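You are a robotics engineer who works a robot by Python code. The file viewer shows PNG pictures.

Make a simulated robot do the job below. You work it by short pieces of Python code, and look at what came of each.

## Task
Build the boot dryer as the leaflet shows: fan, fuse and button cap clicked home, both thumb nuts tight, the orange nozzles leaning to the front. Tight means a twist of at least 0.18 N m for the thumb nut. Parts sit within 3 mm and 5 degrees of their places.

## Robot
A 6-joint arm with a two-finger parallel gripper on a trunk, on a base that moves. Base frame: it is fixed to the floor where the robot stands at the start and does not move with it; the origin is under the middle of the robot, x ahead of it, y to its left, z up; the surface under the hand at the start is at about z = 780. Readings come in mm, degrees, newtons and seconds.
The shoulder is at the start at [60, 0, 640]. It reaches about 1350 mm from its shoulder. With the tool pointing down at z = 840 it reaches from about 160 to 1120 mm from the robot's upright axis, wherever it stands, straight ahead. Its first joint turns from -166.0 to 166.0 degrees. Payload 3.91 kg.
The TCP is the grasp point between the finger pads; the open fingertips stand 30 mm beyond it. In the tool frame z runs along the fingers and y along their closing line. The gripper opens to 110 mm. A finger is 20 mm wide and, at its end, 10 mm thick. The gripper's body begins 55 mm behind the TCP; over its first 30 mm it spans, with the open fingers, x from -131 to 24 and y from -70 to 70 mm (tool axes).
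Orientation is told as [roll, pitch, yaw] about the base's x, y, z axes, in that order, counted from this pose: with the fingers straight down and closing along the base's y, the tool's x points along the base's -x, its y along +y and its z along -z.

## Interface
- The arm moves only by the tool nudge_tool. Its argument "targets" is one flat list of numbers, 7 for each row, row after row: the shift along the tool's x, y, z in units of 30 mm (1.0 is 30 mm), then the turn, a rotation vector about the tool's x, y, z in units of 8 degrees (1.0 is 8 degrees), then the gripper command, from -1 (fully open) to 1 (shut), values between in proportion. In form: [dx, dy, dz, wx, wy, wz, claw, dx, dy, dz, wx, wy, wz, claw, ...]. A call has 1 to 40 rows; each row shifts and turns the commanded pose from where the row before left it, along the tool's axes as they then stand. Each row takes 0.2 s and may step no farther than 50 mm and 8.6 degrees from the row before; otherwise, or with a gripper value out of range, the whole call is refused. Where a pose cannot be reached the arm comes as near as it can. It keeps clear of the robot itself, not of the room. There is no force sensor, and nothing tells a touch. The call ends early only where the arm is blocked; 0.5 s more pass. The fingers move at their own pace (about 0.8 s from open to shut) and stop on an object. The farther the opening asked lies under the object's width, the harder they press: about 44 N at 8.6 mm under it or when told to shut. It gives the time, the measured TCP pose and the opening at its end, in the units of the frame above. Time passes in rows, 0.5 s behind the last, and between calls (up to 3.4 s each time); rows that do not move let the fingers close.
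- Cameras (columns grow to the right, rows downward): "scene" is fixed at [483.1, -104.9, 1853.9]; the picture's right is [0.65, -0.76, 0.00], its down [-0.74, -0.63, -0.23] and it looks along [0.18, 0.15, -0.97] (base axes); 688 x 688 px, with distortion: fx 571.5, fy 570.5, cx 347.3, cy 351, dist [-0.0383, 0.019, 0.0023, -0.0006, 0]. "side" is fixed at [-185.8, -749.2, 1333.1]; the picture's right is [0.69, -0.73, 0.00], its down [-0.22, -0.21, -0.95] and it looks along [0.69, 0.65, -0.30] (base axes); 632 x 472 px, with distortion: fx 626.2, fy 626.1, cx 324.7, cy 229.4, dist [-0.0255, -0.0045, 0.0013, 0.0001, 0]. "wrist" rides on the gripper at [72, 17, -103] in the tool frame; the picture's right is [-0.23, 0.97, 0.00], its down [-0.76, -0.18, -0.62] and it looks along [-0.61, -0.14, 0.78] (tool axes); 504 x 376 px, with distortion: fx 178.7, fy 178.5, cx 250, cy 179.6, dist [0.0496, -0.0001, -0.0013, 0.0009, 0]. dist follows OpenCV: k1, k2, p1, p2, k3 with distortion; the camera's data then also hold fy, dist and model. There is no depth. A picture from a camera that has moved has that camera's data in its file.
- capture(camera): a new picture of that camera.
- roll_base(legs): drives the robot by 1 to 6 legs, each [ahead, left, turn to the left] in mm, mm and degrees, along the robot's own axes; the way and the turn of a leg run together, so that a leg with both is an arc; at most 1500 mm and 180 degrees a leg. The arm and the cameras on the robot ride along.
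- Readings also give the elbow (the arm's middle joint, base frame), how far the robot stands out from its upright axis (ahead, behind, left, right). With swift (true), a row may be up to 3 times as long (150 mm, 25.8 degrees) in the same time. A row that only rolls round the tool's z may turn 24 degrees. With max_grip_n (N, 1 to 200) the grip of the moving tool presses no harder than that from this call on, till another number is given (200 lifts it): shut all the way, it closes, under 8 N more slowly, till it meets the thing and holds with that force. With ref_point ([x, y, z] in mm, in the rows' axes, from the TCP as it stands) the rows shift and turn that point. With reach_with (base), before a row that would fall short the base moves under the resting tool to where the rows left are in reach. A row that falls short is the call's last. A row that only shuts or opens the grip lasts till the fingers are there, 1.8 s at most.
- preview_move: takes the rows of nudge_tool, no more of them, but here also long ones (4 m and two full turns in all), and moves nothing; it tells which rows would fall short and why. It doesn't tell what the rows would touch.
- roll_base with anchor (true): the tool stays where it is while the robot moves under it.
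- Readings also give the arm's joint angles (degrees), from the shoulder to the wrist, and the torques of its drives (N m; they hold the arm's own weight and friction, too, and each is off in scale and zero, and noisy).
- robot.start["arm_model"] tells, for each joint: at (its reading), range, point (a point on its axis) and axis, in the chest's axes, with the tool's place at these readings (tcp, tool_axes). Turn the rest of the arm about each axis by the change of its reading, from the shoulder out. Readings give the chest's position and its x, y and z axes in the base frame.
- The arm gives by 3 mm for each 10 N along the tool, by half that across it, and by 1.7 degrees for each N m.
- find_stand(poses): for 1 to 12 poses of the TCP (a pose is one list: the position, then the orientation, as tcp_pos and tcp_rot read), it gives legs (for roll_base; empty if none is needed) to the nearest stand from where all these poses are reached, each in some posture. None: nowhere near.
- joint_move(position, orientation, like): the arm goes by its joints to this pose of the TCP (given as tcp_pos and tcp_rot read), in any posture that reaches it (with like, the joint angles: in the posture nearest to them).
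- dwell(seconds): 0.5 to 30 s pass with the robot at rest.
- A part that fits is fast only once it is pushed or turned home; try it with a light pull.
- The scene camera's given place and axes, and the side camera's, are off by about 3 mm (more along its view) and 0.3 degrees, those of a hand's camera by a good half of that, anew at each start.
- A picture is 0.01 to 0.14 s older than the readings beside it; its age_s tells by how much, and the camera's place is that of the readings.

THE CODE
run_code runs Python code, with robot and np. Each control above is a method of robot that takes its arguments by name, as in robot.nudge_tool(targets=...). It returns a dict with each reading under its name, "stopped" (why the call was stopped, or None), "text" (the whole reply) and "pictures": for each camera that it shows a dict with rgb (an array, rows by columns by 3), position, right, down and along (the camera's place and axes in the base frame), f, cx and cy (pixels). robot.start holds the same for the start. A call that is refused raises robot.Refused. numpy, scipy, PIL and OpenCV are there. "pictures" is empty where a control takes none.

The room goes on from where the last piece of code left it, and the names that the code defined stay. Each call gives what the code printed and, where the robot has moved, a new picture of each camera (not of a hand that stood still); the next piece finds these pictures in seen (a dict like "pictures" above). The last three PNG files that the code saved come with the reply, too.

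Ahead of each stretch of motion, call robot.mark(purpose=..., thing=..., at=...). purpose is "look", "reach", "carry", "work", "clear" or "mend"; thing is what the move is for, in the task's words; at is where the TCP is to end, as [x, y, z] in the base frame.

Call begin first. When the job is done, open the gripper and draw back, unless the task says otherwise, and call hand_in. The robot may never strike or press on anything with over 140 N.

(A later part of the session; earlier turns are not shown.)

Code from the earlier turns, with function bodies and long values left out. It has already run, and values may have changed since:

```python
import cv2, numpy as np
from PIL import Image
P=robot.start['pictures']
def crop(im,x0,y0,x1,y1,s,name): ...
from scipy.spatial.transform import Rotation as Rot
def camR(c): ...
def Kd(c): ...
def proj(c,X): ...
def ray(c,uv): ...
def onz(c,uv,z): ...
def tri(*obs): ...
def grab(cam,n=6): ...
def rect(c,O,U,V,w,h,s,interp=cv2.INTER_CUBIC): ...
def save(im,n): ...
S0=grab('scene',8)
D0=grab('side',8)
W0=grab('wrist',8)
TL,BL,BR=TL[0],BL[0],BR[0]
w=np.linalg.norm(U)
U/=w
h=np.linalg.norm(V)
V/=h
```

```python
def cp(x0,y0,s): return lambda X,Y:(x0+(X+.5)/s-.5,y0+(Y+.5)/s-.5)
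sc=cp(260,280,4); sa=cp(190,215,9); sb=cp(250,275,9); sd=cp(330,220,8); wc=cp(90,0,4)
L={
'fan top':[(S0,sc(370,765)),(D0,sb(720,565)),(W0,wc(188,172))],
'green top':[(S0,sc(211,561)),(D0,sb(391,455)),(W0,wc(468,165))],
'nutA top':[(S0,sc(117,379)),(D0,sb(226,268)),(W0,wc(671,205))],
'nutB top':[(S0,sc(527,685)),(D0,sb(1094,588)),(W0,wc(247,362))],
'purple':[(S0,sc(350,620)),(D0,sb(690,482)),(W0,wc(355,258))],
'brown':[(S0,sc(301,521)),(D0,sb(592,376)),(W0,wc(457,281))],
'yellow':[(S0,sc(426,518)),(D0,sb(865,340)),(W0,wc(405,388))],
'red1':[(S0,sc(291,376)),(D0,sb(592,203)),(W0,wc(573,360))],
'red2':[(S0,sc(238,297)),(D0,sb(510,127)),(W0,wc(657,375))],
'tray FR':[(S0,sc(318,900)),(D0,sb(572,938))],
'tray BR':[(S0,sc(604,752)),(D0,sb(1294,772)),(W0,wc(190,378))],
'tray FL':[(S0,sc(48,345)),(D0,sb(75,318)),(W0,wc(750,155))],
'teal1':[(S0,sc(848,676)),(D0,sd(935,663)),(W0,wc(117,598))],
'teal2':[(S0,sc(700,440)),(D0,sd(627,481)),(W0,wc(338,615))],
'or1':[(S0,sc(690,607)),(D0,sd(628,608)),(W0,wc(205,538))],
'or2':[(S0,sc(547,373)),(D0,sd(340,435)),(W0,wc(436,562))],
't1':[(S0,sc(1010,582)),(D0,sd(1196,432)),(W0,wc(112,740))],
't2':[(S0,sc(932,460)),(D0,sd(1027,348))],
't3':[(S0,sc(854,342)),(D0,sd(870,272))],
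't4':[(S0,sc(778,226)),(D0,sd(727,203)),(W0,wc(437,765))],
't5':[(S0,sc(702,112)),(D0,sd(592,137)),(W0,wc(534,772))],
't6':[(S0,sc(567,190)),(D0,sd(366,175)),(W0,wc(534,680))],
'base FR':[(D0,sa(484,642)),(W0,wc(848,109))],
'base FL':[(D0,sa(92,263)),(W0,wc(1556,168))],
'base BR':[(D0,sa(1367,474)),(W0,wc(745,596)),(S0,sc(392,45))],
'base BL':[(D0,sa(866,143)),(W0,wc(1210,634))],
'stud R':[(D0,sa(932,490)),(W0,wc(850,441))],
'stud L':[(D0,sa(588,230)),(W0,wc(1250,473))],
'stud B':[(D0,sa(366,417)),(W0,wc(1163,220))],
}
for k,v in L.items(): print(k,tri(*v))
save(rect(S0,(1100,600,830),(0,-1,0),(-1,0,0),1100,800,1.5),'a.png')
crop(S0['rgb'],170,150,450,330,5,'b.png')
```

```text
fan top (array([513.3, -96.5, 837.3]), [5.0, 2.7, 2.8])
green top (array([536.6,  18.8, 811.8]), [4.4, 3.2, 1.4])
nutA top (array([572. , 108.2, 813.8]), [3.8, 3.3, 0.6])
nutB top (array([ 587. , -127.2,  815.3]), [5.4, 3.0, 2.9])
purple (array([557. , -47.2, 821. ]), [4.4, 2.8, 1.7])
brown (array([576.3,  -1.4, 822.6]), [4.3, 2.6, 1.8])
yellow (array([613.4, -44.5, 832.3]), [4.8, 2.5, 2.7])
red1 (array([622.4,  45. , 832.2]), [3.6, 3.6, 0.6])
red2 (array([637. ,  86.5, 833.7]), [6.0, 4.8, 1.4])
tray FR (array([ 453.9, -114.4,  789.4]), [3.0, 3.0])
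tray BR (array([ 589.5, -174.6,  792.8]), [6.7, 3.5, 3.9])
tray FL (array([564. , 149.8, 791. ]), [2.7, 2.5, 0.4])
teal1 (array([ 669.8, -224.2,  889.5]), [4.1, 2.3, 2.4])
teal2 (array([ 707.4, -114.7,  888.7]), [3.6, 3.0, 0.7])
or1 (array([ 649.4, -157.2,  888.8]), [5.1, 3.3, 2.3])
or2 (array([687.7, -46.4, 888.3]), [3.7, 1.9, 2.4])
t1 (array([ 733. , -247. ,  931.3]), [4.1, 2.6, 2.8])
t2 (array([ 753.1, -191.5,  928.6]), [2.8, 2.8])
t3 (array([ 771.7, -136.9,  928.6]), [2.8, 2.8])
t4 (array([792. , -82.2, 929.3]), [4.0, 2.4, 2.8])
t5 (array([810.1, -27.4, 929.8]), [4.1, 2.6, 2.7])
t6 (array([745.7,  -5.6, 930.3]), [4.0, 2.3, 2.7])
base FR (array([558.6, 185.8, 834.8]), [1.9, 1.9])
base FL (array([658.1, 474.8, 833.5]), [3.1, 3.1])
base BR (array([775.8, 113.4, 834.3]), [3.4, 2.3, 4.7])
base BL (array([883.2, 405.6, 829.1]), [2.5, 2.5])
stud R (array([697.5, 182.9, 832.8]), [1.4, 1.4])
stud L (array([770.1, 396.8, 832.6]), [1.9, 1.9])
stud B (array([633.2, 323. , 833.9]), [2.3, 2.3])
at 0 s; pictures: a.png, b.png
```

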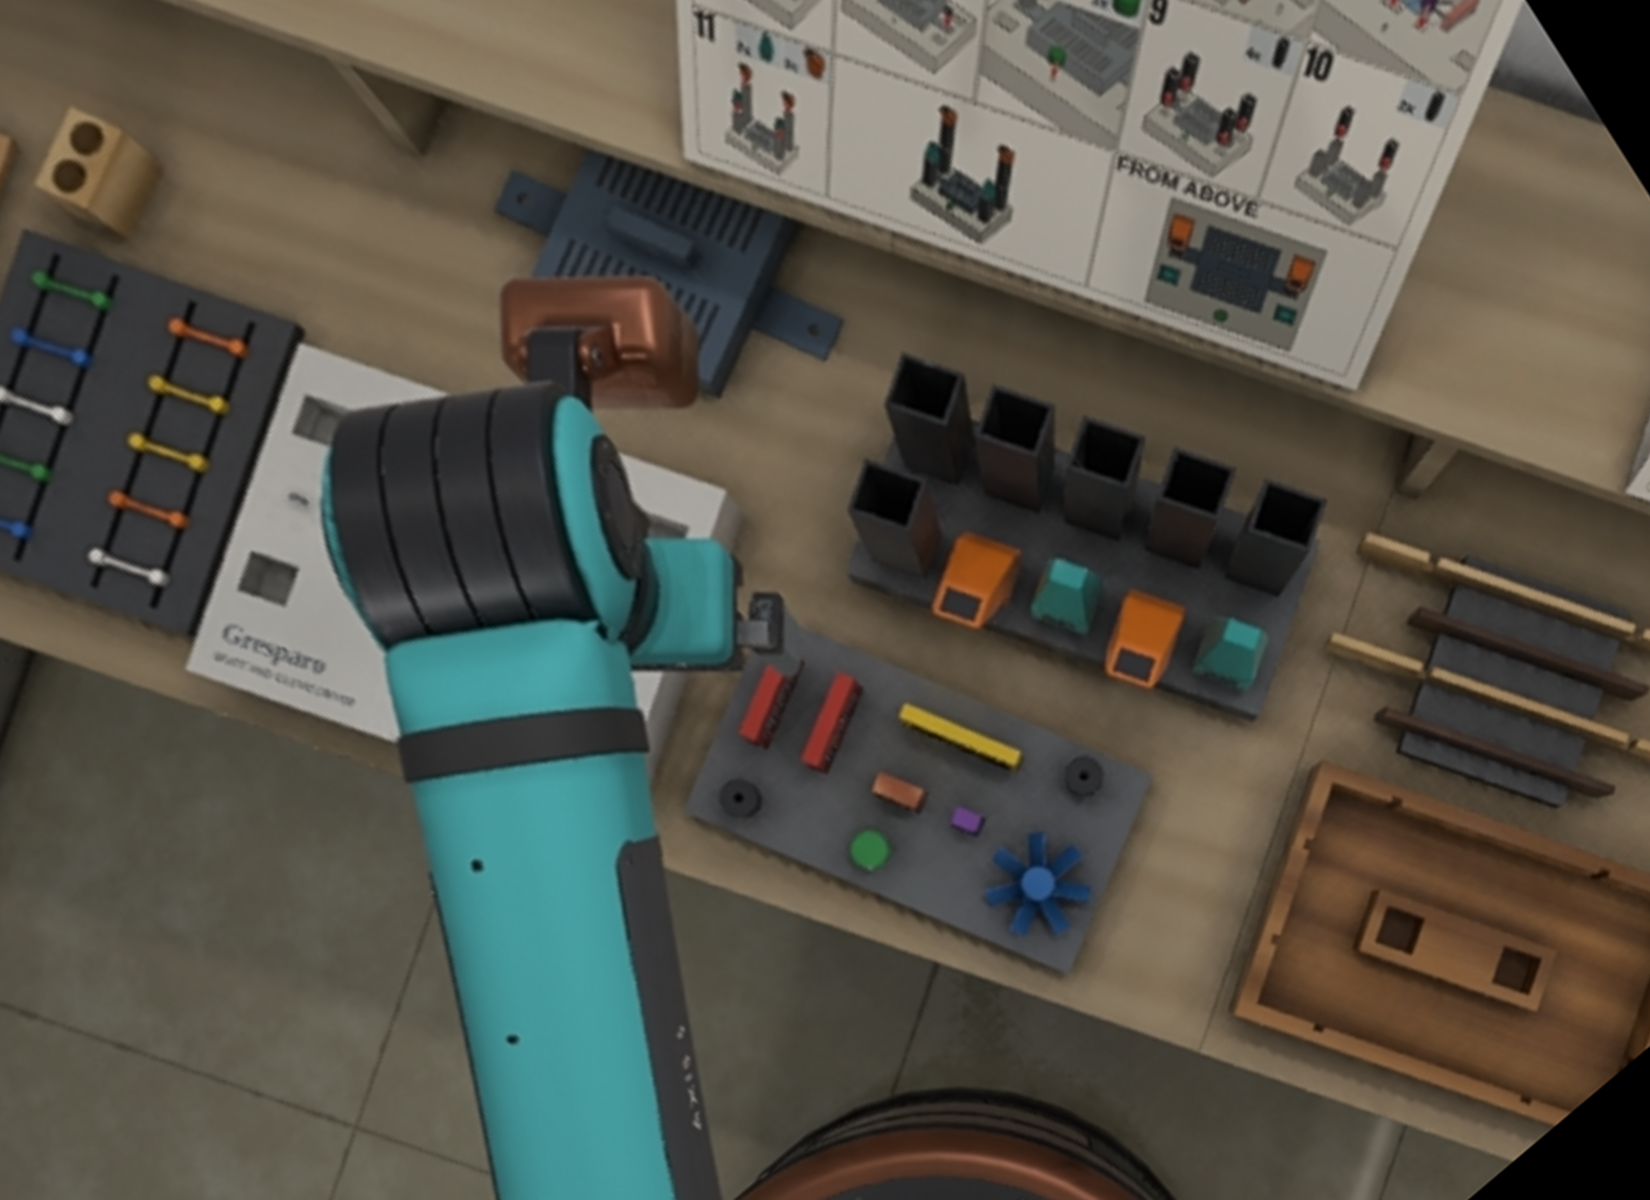

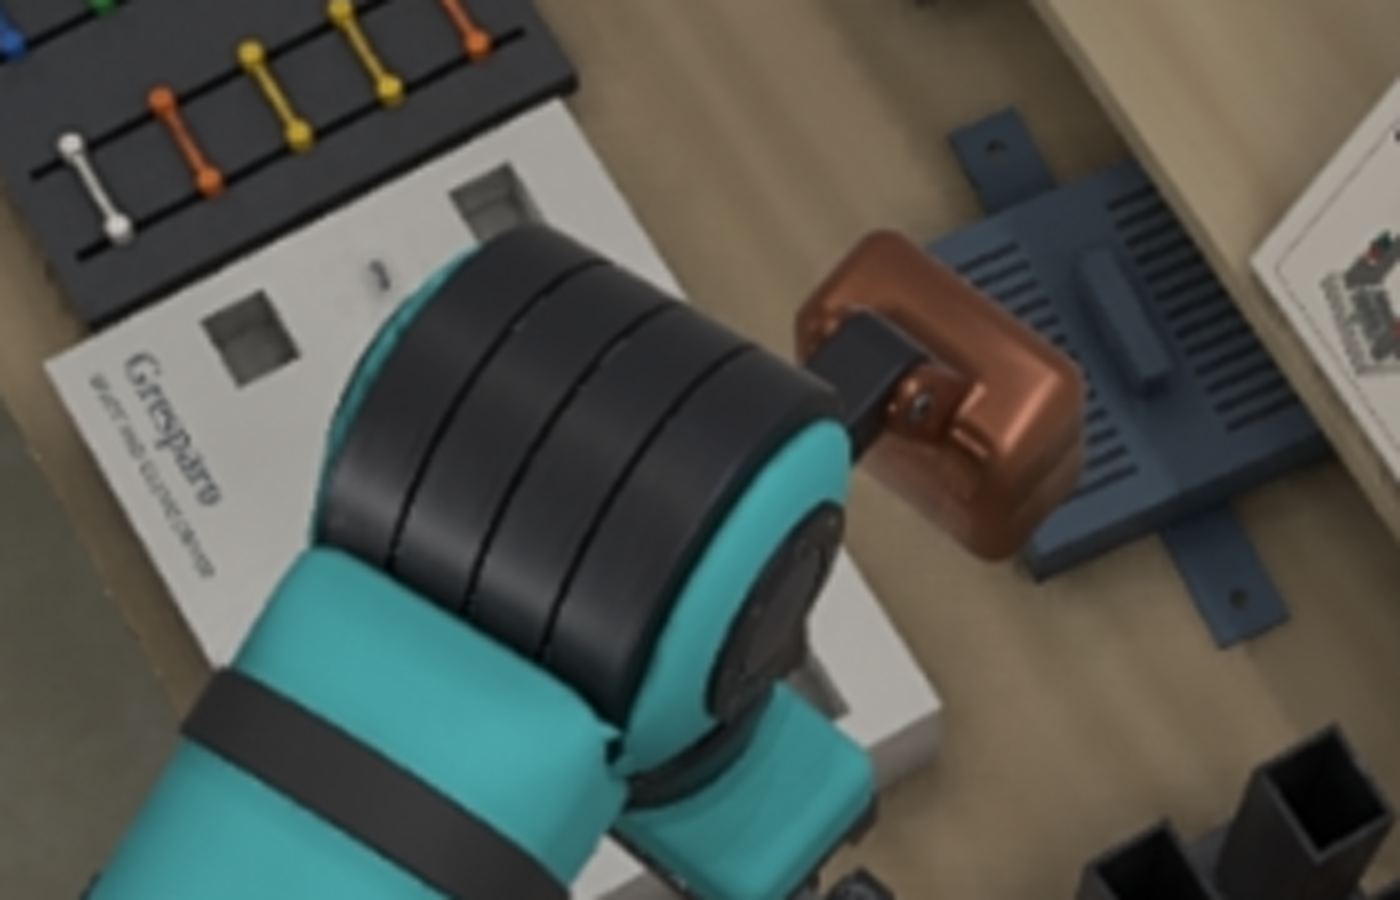

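```python
r=robot.capture(camera='wrist'); print({k:v for k,v in r.items() if k!='pictures'}); print({k:v for k,v in r['pictures']['wrist'].items() if k!='rgb'})
print(robot.start['text'])
def zoom(c,x0,y0,x1,y1,s,name=None,pts=None,lines=None,gain=1.0,tick=10):
    im=c['rgb'] if isinstance(c,dict) else c
    M=np.array([[s,0,(-x0+.5)*s-.5],[0,s,(-y0+.5)*s-.5]],np.float32)
    z=cv2.warpAffine(im,M,(int((x1-x0)*s),int((y1-y0)*s)),flags=cv2.INTER_CUBIC)
    if gain!=1: z=(255*(z/255.)**(1/gain)).astype(np.uint8)
    z=np.ascontiguousarray(z)
    T=lambda p:(np.array(p,float)-[x0,y0]+.5)*s-.5
    if tick:
        for x in range(int(np.ceil(x0/tick))*tick,x1,tick):
            X=int(T((x,0))[0]); cv2.line(z,(X,0),(X,8),(255,255,0),1); cv2.putText(z,str(x),(X-12,20),0,.4,(255,255,0),1)
        for y in range(int(np.ceil(y0/tick))*tick,y1,tick):
            Y=int(T((0,y))[1]); cv2.line(z,(0,Y),(8,Y),(255,255,0),1); cv2.putText(z,str(y),(10,Y+4),0,.4,(255,255,0),1)
    if lines is not None:
        for l in lines:
            q=(T(l)*16).astype(np.int32); cv2.polylines(z,[q],False,(0,255,0),1,cv2.LINE_AA,4)
    if pts is not None:
        for p in pts:
            q=T(p); cv2.drawMarker(z,(int(round(q[0])),int(round(q[1]))),(255,0,255),cv2.MARKER_CROSS,9,1)
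    if name: save(z,name)
    return z
zoom(D0,230,0,380,175,8,'a.png',gain=1.4)
zoom(D0,300,150,440,290,9,'b.png',gain=1.4)
zoom(W0,0,0,504,376,3,'c.png',gain=1.3,tick=20)
```

```text
{'stopped': None, 'text': 'taken', 'taken': ''}
{'position': array([ 543.6,  100.6, 1246.3]), 'right': array([ 0.2261,  0.9741, -0.0019]), 'down': array([ 0.7622, -0.1758,  0.623 ]), 'along': array([ 0.6065, -0.1423, -0.7823]), 'f': 178.7, 'cx': 250.0, 'cy': 179.6, 'fy': 178.5, 'dist': array([ 0.0496, -0.0001, -0.0013,  0.0009,  0.    ]), 'model': 'radial', 'age_s': 0.106}
time_s: 0.0
tcp_pos: [617.9, 81.6, 1140.9]
tcp_rot: [0.1, 0.0, -0.1]
width: 110.2
joint angles: [-8.4, -2.3, 0.0, 85.1, 0.0, 97.1, 8.4]
joint torques: [2.39, -26.83, -0.22, -15.32, 0.13, -0.26, 0.14]
elbow: [82.1, 2.4, 1234.0]
robot x, y, heading: [-0.3, -2.6, -0.1]
stands out: [751.0, 305.0, 305.0, 305.0]
chest position: [60.7, 0.0, 639.5]
chest axes: [[1.0, 0.0, -0.0028], [0.0, 1.0, -0.0003], [0.0028, 0.0003, 1.0]]
at 0 s; pictures: a.png, b.png, c.png
```

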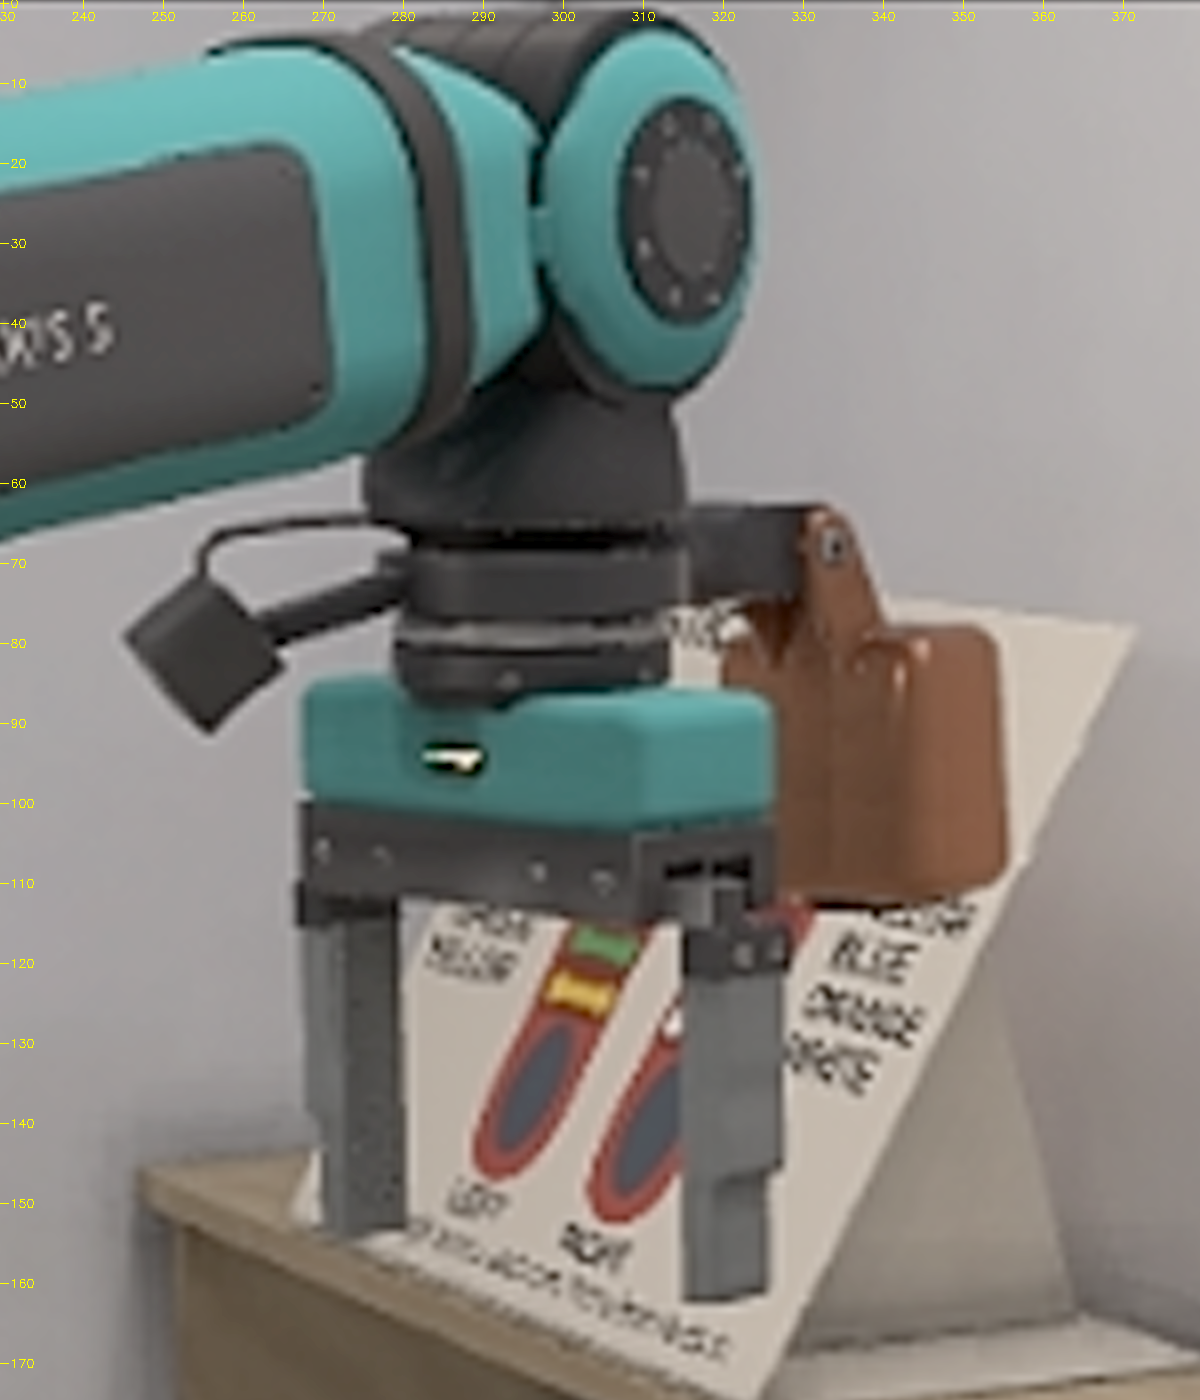

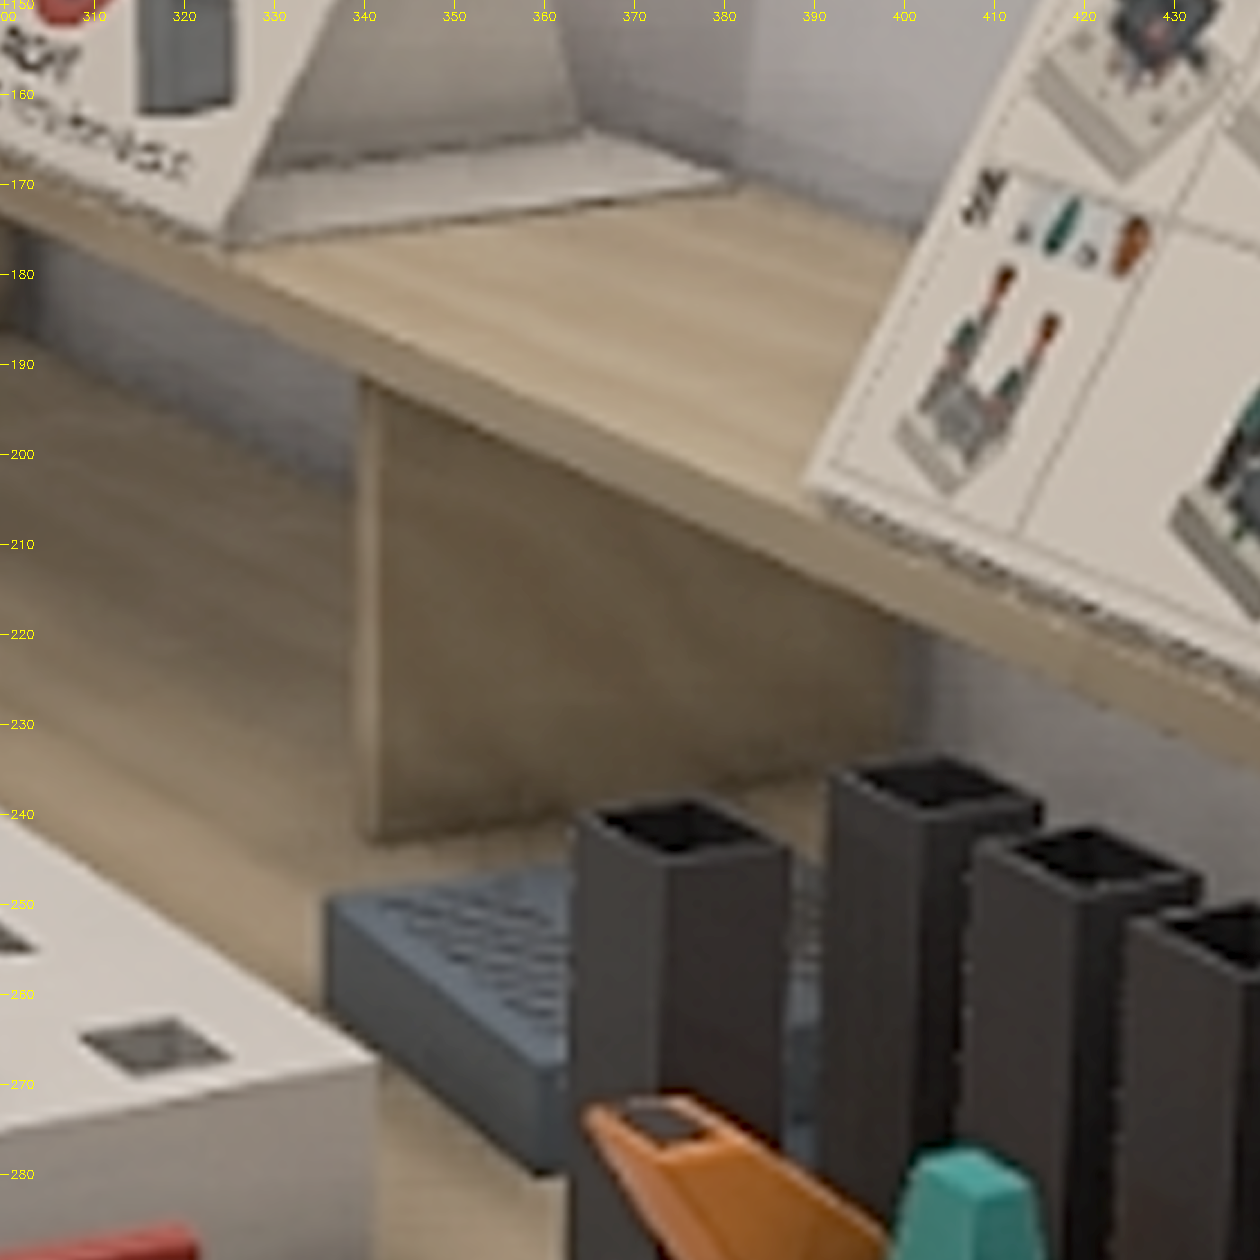

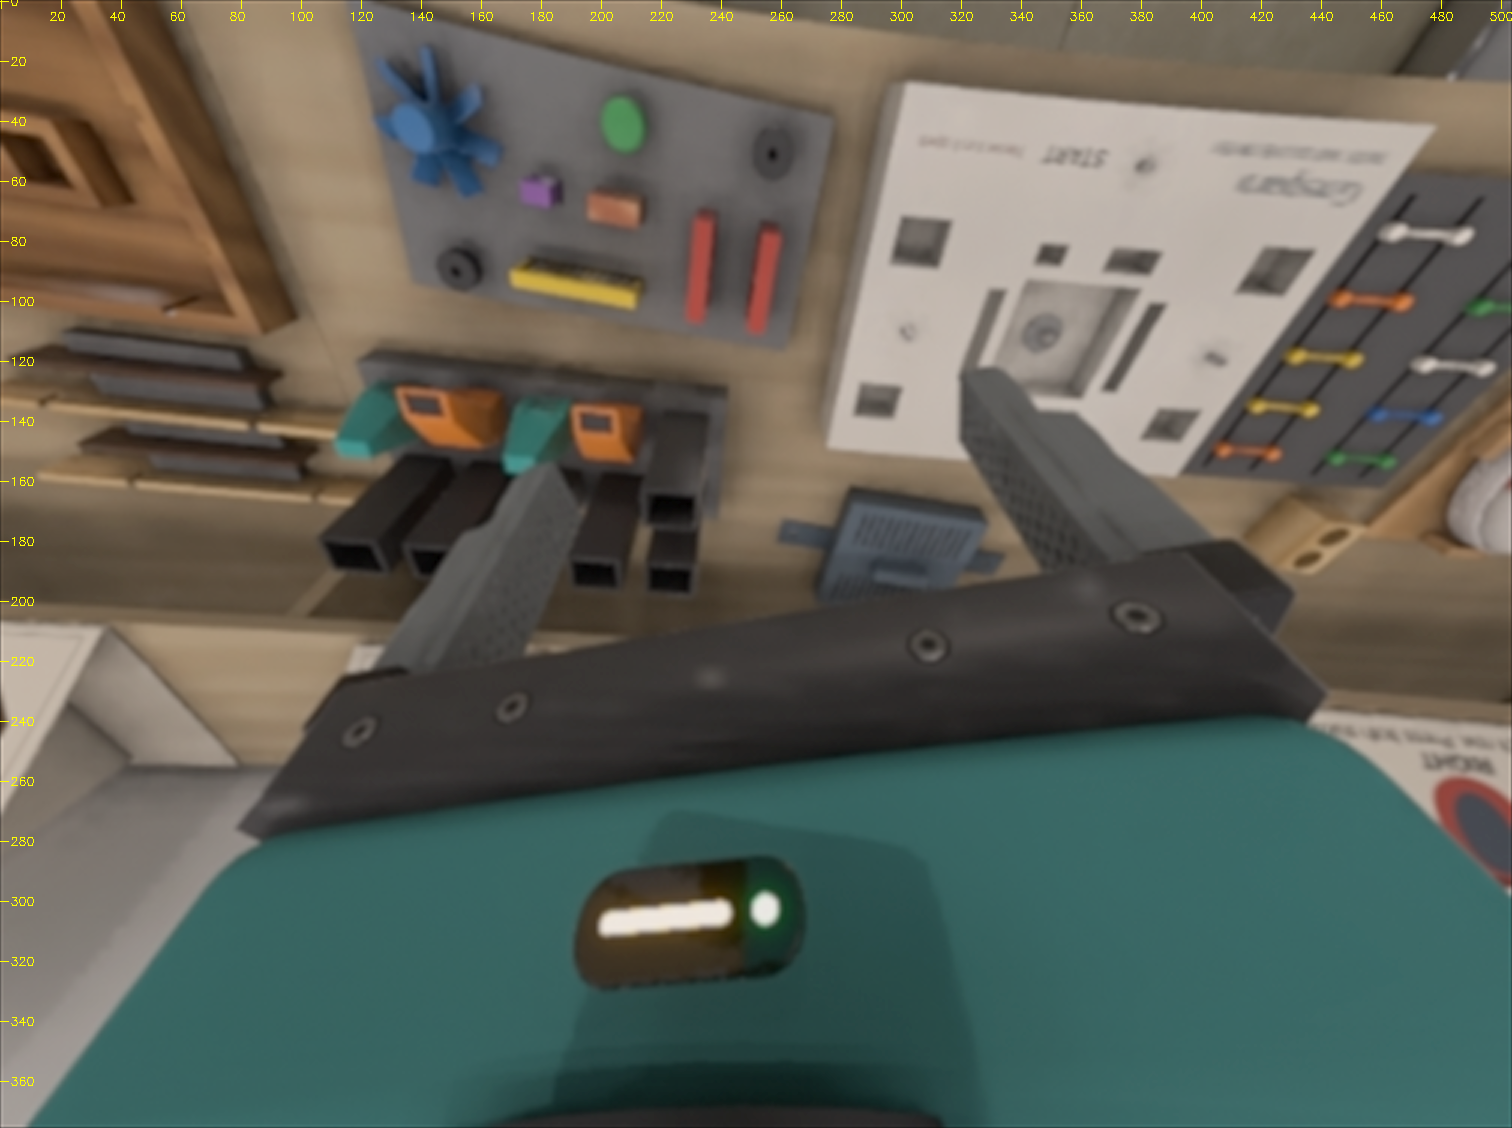

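```python
R0=np.diag([-1.,1,-1])
def Rt(rpy): return Rot.from_euler('xyz',rpy,degrees=True).as_matrix()@R0
def rpy_of(R): return Rot.from_matrix(R@R0).as_euler('xyz',degrees=True)
def seg(a,b,n=8): return np.linspace(np.array(a,float),np.array(b,float),n)
def boxedges(lo,hi):
    E=[];import itertools
    for ax in range(3):
        o=[i for i in range(3) if i!=ax]
        for s in itertools.product((0,1),repeat=2):
            a=np.zeros(3);b=np.zeros(3);a[ax]=lo[ax];b[ax]=hi[ax]
            for i,k in zip(o,s): a[i]=b[i]=(lo,hi)[k][i]
            E.append(seg(a,b))
    return E
def fingers(w): return boxedges((-10,w/2,5),(10,w/2+10,30))+boxedges((-10,-w/2-10,5),(10,-w/2,30))
p0=np.array(robot.start['tcp_pos']);Rs=Rt(robot.start['tcp_rot'])
E=[e@Rs.T+p0 for e in fingers(110.2)+boxedges((-24,-70,-85),(24,70,-55))]
print(Rs.T@(W0['position']-p0), camR(W0)@Rs)
a=zoom(W0,140,140,210,200,10,lines=[proj(W0,e) for e in E],gain=1.3)
b=zoom(W0,300,105,370,165,10,lines=[proj(W0,e) for e in E],gain=1.3)
a2=zoom(W0,140,140,210,200,10,gain=1.3)
b2=zoom(W0,300,105,370,165,10,gain=1.3)
save(np.vstack([np.hstack([a,b]),np.hstack([a2,b2])]),'a.png')
zoom(D0,255,90,340,175,12,'b.png',lines=[proj(D0,e) for e in E],gain=1.3)
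zoom(S0,290,290,370,370,12,'c.png',lines=[proj(S0,e) for e in E],gain=1.3)
```

```text
[  74.33304807   19.05422203 -105.36690461] [[-0.22439953  0.97448833  0.00360081]
 [-0.76250567 -0.17338184 -0.62330356]
 [-0.60674744 -0.1426064   0.7820523 ]]
at 0 s; pictures: a.png, b.png, c.png
```

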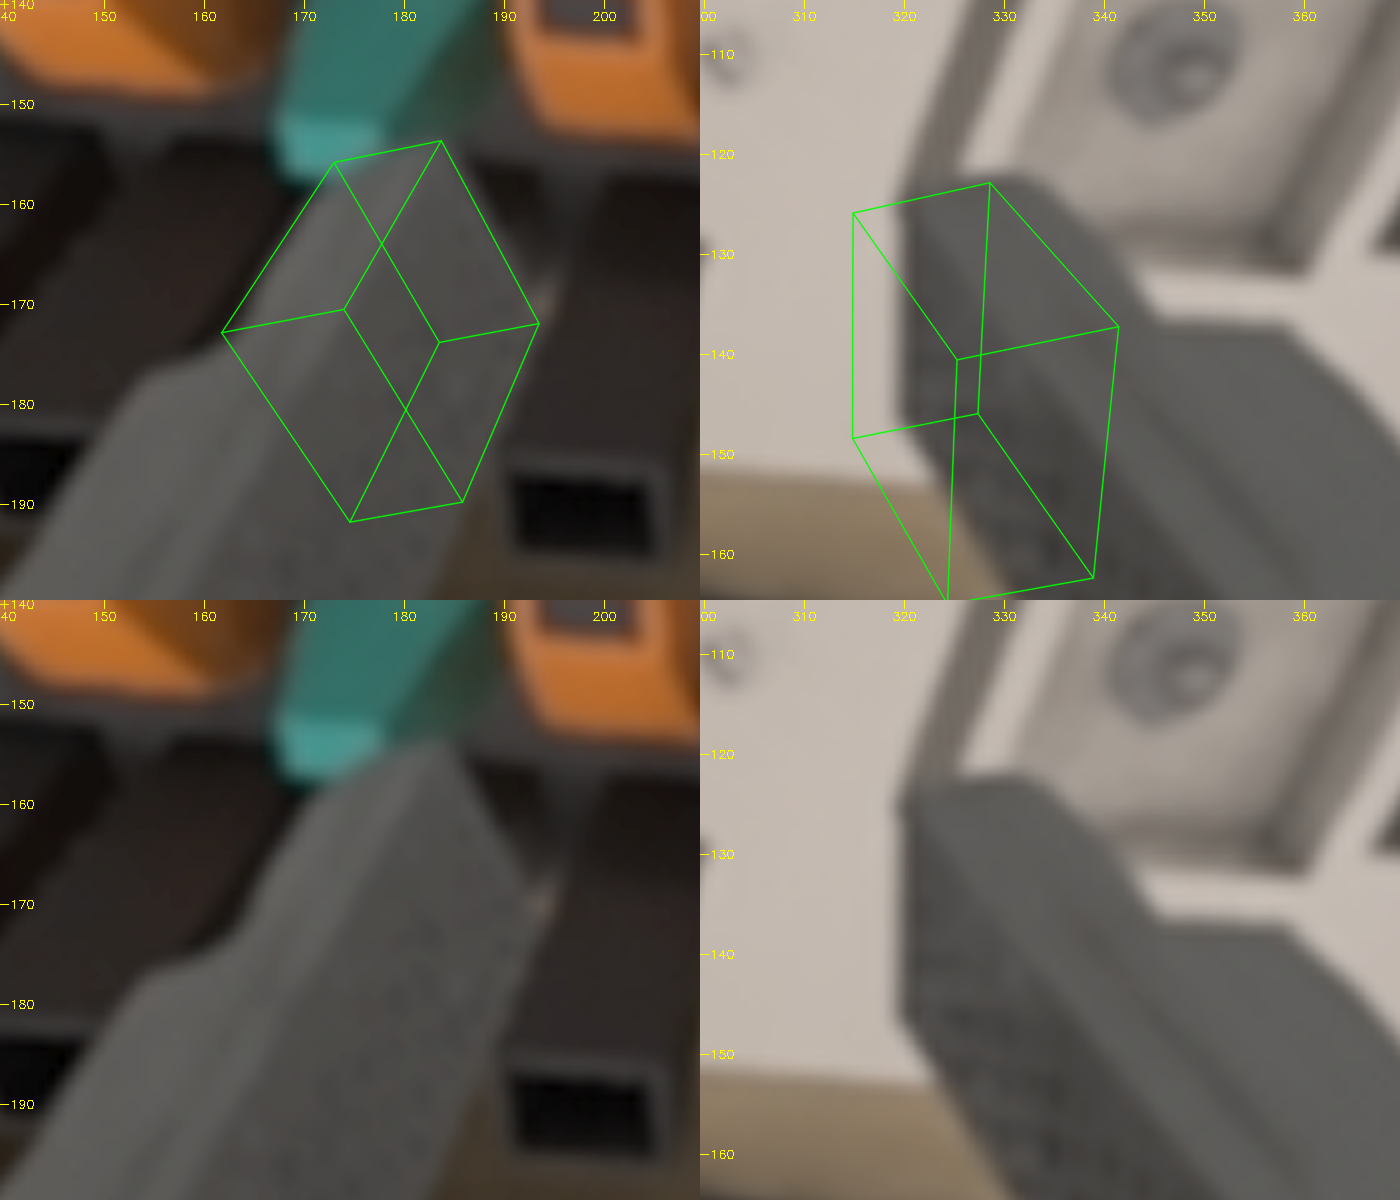

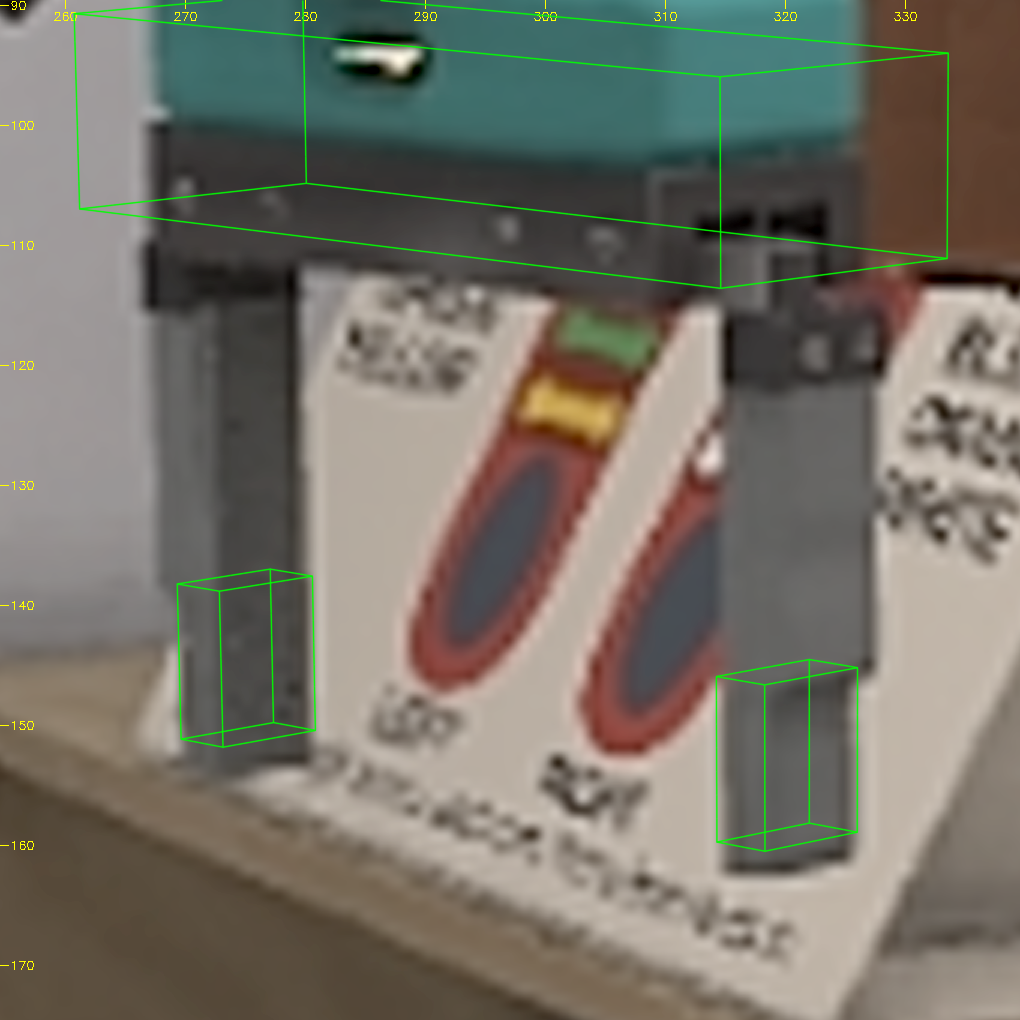

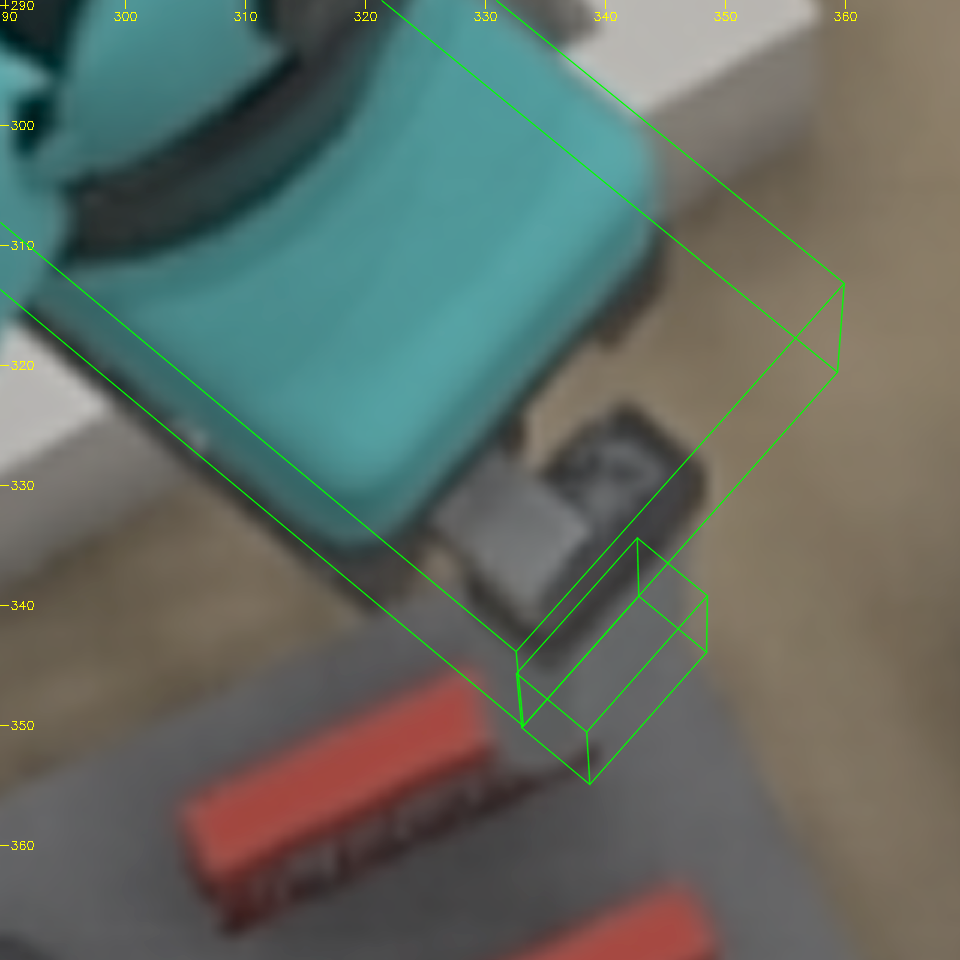

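```python
from scipy.spatial.transform import Slerp
class St: pass
st=St(); st.p=p0.copy(); st.R=Rs.copy(); st.w=110.; st.last=robot.start
def claw(w): return float(np.clip(1-w/55.,-1,1))
def Ry(yaw): return Rt([0,0,yaw])
def plan(wps,acc=18.,p=None,R=None,w=None,vrot=8.0):
    """wps: dicts p,R,w,v(mm/row on the leg to it),r(blend radius at it). returns list of (p,R,w)"""
    p=st.p if p is None else p; R=st.R if R is None else R; w=st.w if w is None else w
    Pp=[np.array(p,float)];RR=[R];WW=[w];VV=[];BB=[0]
    for q in wps:
        Pp.append(np.array(q.get('p',Pp[-1]),float));RR.append(q.get('R',RR[-1]));WW.append(q.get('w',WW[-1]));VV.append(q.get('v',46.));BB.append(q.get('r',0))
    n=len(wps);Ls=[max(np.linalg.norm(Pp[i+1]-Pp[i]),1e-6) for i in range(n)]
    N=200;u=np.linspace(0,n,n*N+1);k=np.minimum(u.astype(int),n-1);f=u-k
    A=np.array(Pp);X=A[k]+(A[k+1]-A[k])*f[:,None]
    for i in range(1,n):
        if BB[i]>0:
            a=min(BB[i],Ls[i-1]*(.5 if i>1 and BB[i-1]>0 else .95))/Ls[i-1];b=min(BB[i],Ls[i]*(.5 if i<n-1 and BB[i+1]>0 else .95))/Ls[i]
            pa=A[i]+(A[i-1]-A[i])*a;pb=A[i]+(A[i+1]-A[i])*b
            m=(u>=i-a)&(u<=i+b);t=np.where(u[m]<i,.5*(u[m]-i+a)/a,.5+.5*(u[m]-i)/b)[:,None]
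            X[m]=(1-t)**2*pa+2*t*(1-t)*A[i]+t*t*pb
    sl=Slerp(np.arange(n+1),Rot.from_matrix(RR));Q=sl(u)
    ds=np.linalg.norm(np.diff(X,axis=0),axis=1);da=np.degrees((Q[:-1].inv()*Q[1:]).magnitude())
    dl=np.maximum(np.maximum(ds,da*46/vrot),1e-6)
    vm=np.array(VV)[k[:-1]]*np.minimum(dl/np.maximum(ds,1e-9),1e9);vm=np.minimum(vm,46.)
    v=np.r_[0,np.minimum(vm[:-1],vm[1:]),0]
    for i in range(1,len(v)): v[i]=min(v[i],np.sqrt(v[i-1]**2+2*acc*dl[i-1]))
    for i in range(len(v)-2,-1,-1): v[i]=min(v[i],np.sqrt(v[i+1]**2+2*acc*dl[i]))
    t=np.r_[0,np.cumsum(2*dl/(v[:-1]+v[1:]))];M=max(int(np.ceil(t[-1]-1e-6)),1)
    uu=np.interp(np.arange(1,M+1)*t[-1]/M,t,u);uu[-1]=n
    out=[]
    for x in uu:
        out.append((np.array([np.interp(x,u,X[:,j]) for j in range(3)]),sl(x).as_matrix(),WW[min(int(np.ceil(x-1e-9)),n)]))
    return out
def rows_of(path,p=None,R=None):
    p=st.p if p is None else p; R=st.R if R is None else R; T=[]
    for q,Q,w in path:
        T+=list(R.T@(q-p)/30)+list(np.degrees(Rot.from_matrix(R.T@Q).as_rotvec())/8)+[claw(w)];p,R=q,Q
    return [float(x) for x in T]
LOG=[]
def run(path,quiet=False,**kw):
    for i in range(0,len(path),40):
        part=path[i:i+40]
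        r=robot.nudge_tool(targets=rows_of(part),**kw); st.last=r
        st.p,st.R,st.w=part[-1][0].copy(),part[-1][1].copy(),part[-1][2]
        e=np.array(r['tcp_pos'])-st.p; er=np.degrees(Rot.from_matrix(Rt(r['tcp_rot'])@st.R.T).as_rotvec())
        LOG.append((st.p.copy(),st.R.copy(),{k:v for k,v in r.items() if k!='pictures'}))
        if not quiet: print('t',r['time_s'],'rows',len(part),'tcp',r['tcp_pos'],r['tcp_rot'],'w',r['width'],'err',e.round(1),er.round(2),'tq',r['joint torques'],'STOP '+str(r['stopped']) if r['stopped'] else '')
        if r['stopped']:
            print(r['text']); raise RuntimeError('stopped')
    return r
def go(*wps,acc=18.,**kw): return run(plan(list(wps),acc=acc),**kw)
def mark(pur,thing,at): robot.mark(purpose=pur,thing=thing,at=[float(round(x,1)) for x in at])
VIEWS={}
def snap(name,n=4,cams=('scene','side','wrist')):
    r=st.last
    for cam in cams:
        c=grab(cam,n); c['kind']=cam; c['p']=np.array(r['tcp_pos']); c['R']=Rt(r['tcp_rot']); c['w']=r['width']; c['q']=r['joint angles']; c['pc']=st.p.copy(); c['Rc']=st.R.copy(); c['name']=name
        VIEWS[name+'.'+cam]=c
for cam,c in(('scene',S0),('side',D0),('wrist',W0)):
    c.update(kind=cam,p=p0.copy(),R=Rs.copy(),w=110.2,q=robot.start['joint angles'],pc=p0.copy(),Rc=Rs.copy(),name='0'); VIEWS['0.'+cam]=c
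tgt=np.array([513,-96,895.])
path=plan([dict(p=[513,-96,960],R=Ry(-23),w=42,r=80),dict(p=tgt)])
print(len(path),robot.preview_move(targets=rows_of(path))['text'])
mark('reach','fan',tgt)
r=run(path); print(r['text'])
snap('1')
c=VIEWS['1.wrist'];print(c['R'].T@(c['position']-c['p']),camR(c)@c['R'])
```

```text
10 every row is in reach
t 3.2 rows 10 tcp [511.5, -97.0, 896.4] [-0.1, -0.3, -22.9] w 42.3 err [-1.5 -1.   1.4] [-0.21 -0.24  0.1 ] tq [1.92, -15.28, -0.52, -15.63, 0.22, -0.22, 0.11] 
time_s: 3.2
tcp_pos: [511.5, -97.0, 896.4]
tcp_rot: [-0.1, -0.3, -22.9]
width: 42.3
joint angles: [12.0, -11.8, 0.0, 119.9, -0.2, 71.6, 11.0]
joint torques: [1.92, -15.28, -0.52, -15.63, 0.22, -0.22, 0.11]
elbow: [-16.6, 14.6, 1231.0]
joints allow a turn about the tool's z of: [160.0, -180.0]
robot x, y, heading: [-0.3, -2.6, -0.1]
stands out: [645.0, 305.0, 305.0, 305.0]
chest position: [60.6, 0.4, 639.5]
chest axes: [[1.0, 0.0, -0.0019], [0.0, 1.0, 0.0002], [0.0019, -0.0002, 1.0]]
[  73.68040632   17.74704052 -104.61835535] [[-2.29183398e-01  9.73403092e-01  1.01112781e-04]
 [-7.62532256e-01 -1.79497962e-01 -6.21503596e-01]
 [-6.04980171e-01 -1.42464552e-01  7.83328229e-01]]
at 3 s; pictures: scene, wrist, side
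```

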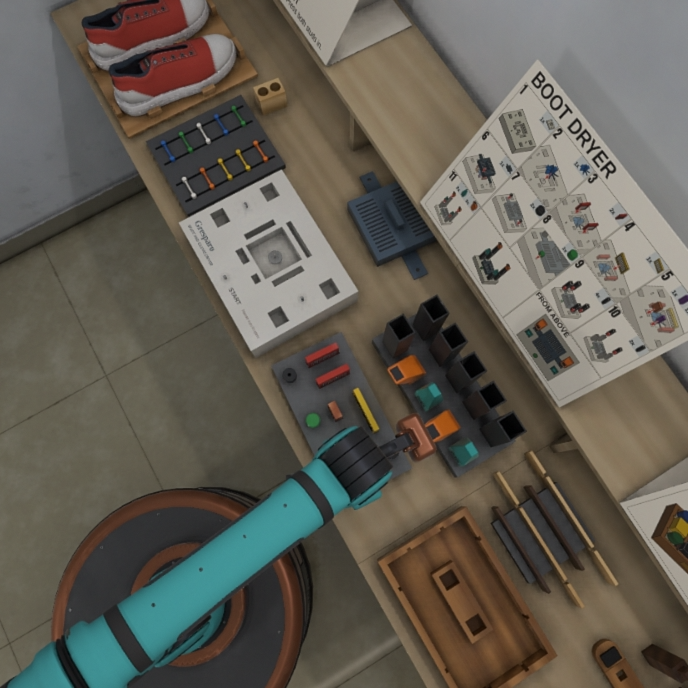

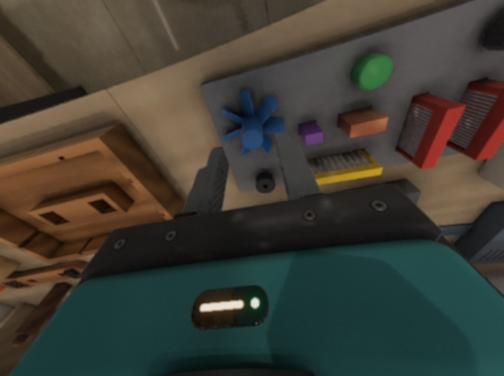

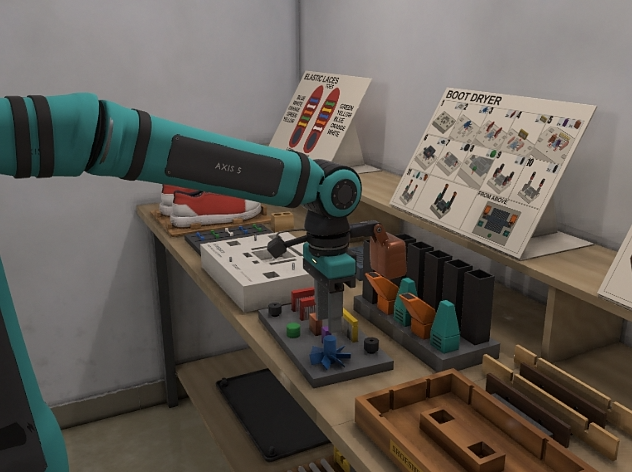

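```python
S1=grab('scene',8); VIEWS['1.scene']['rgb']=S1['rgb']; VIEWS['1.scene']['f32']=S1['f32']; S1=VIEWS['1.scene']; W1=VIEWS['1.wrist']; D1=VIEWS['1.side']
for c in (W0,W1): print(c['position'],c['position']-c['Rc']@[72,17,-103]-c['pc'],(camR(c)@c['Rc']).round(4).tolist())
save(rect(S1,(1040,560,833),(0,-1,0),(-1,0,0),560,520,3),'a.png')
zoom(W1,170,10,504,220,5,'b.png',gain=1.2,tick=20)
zoom(D1,270,180,420,390,6,'c.png',gain=1.3)
```

```text
[ 543.6  100.6 1246.3] [-2.32946644  2.05415669  2.3704863 ] [[-0.2244, 0.9745, 0.0036], [-0.7625, -0.1734, -0.6233], [-0.6067, -0.1426, 0.7821]]
[ 450.1  -51.6 1000.6] [-3.26607974  0.61877624  2.6       ] [[-0.2275, 0.9738, 0.0006], [-0.7596, -0.1771, -0.6258], [-0.6093, -0.1428, 0.7799]]
at 3 s; pictures: a.png, b.png, c.png
```

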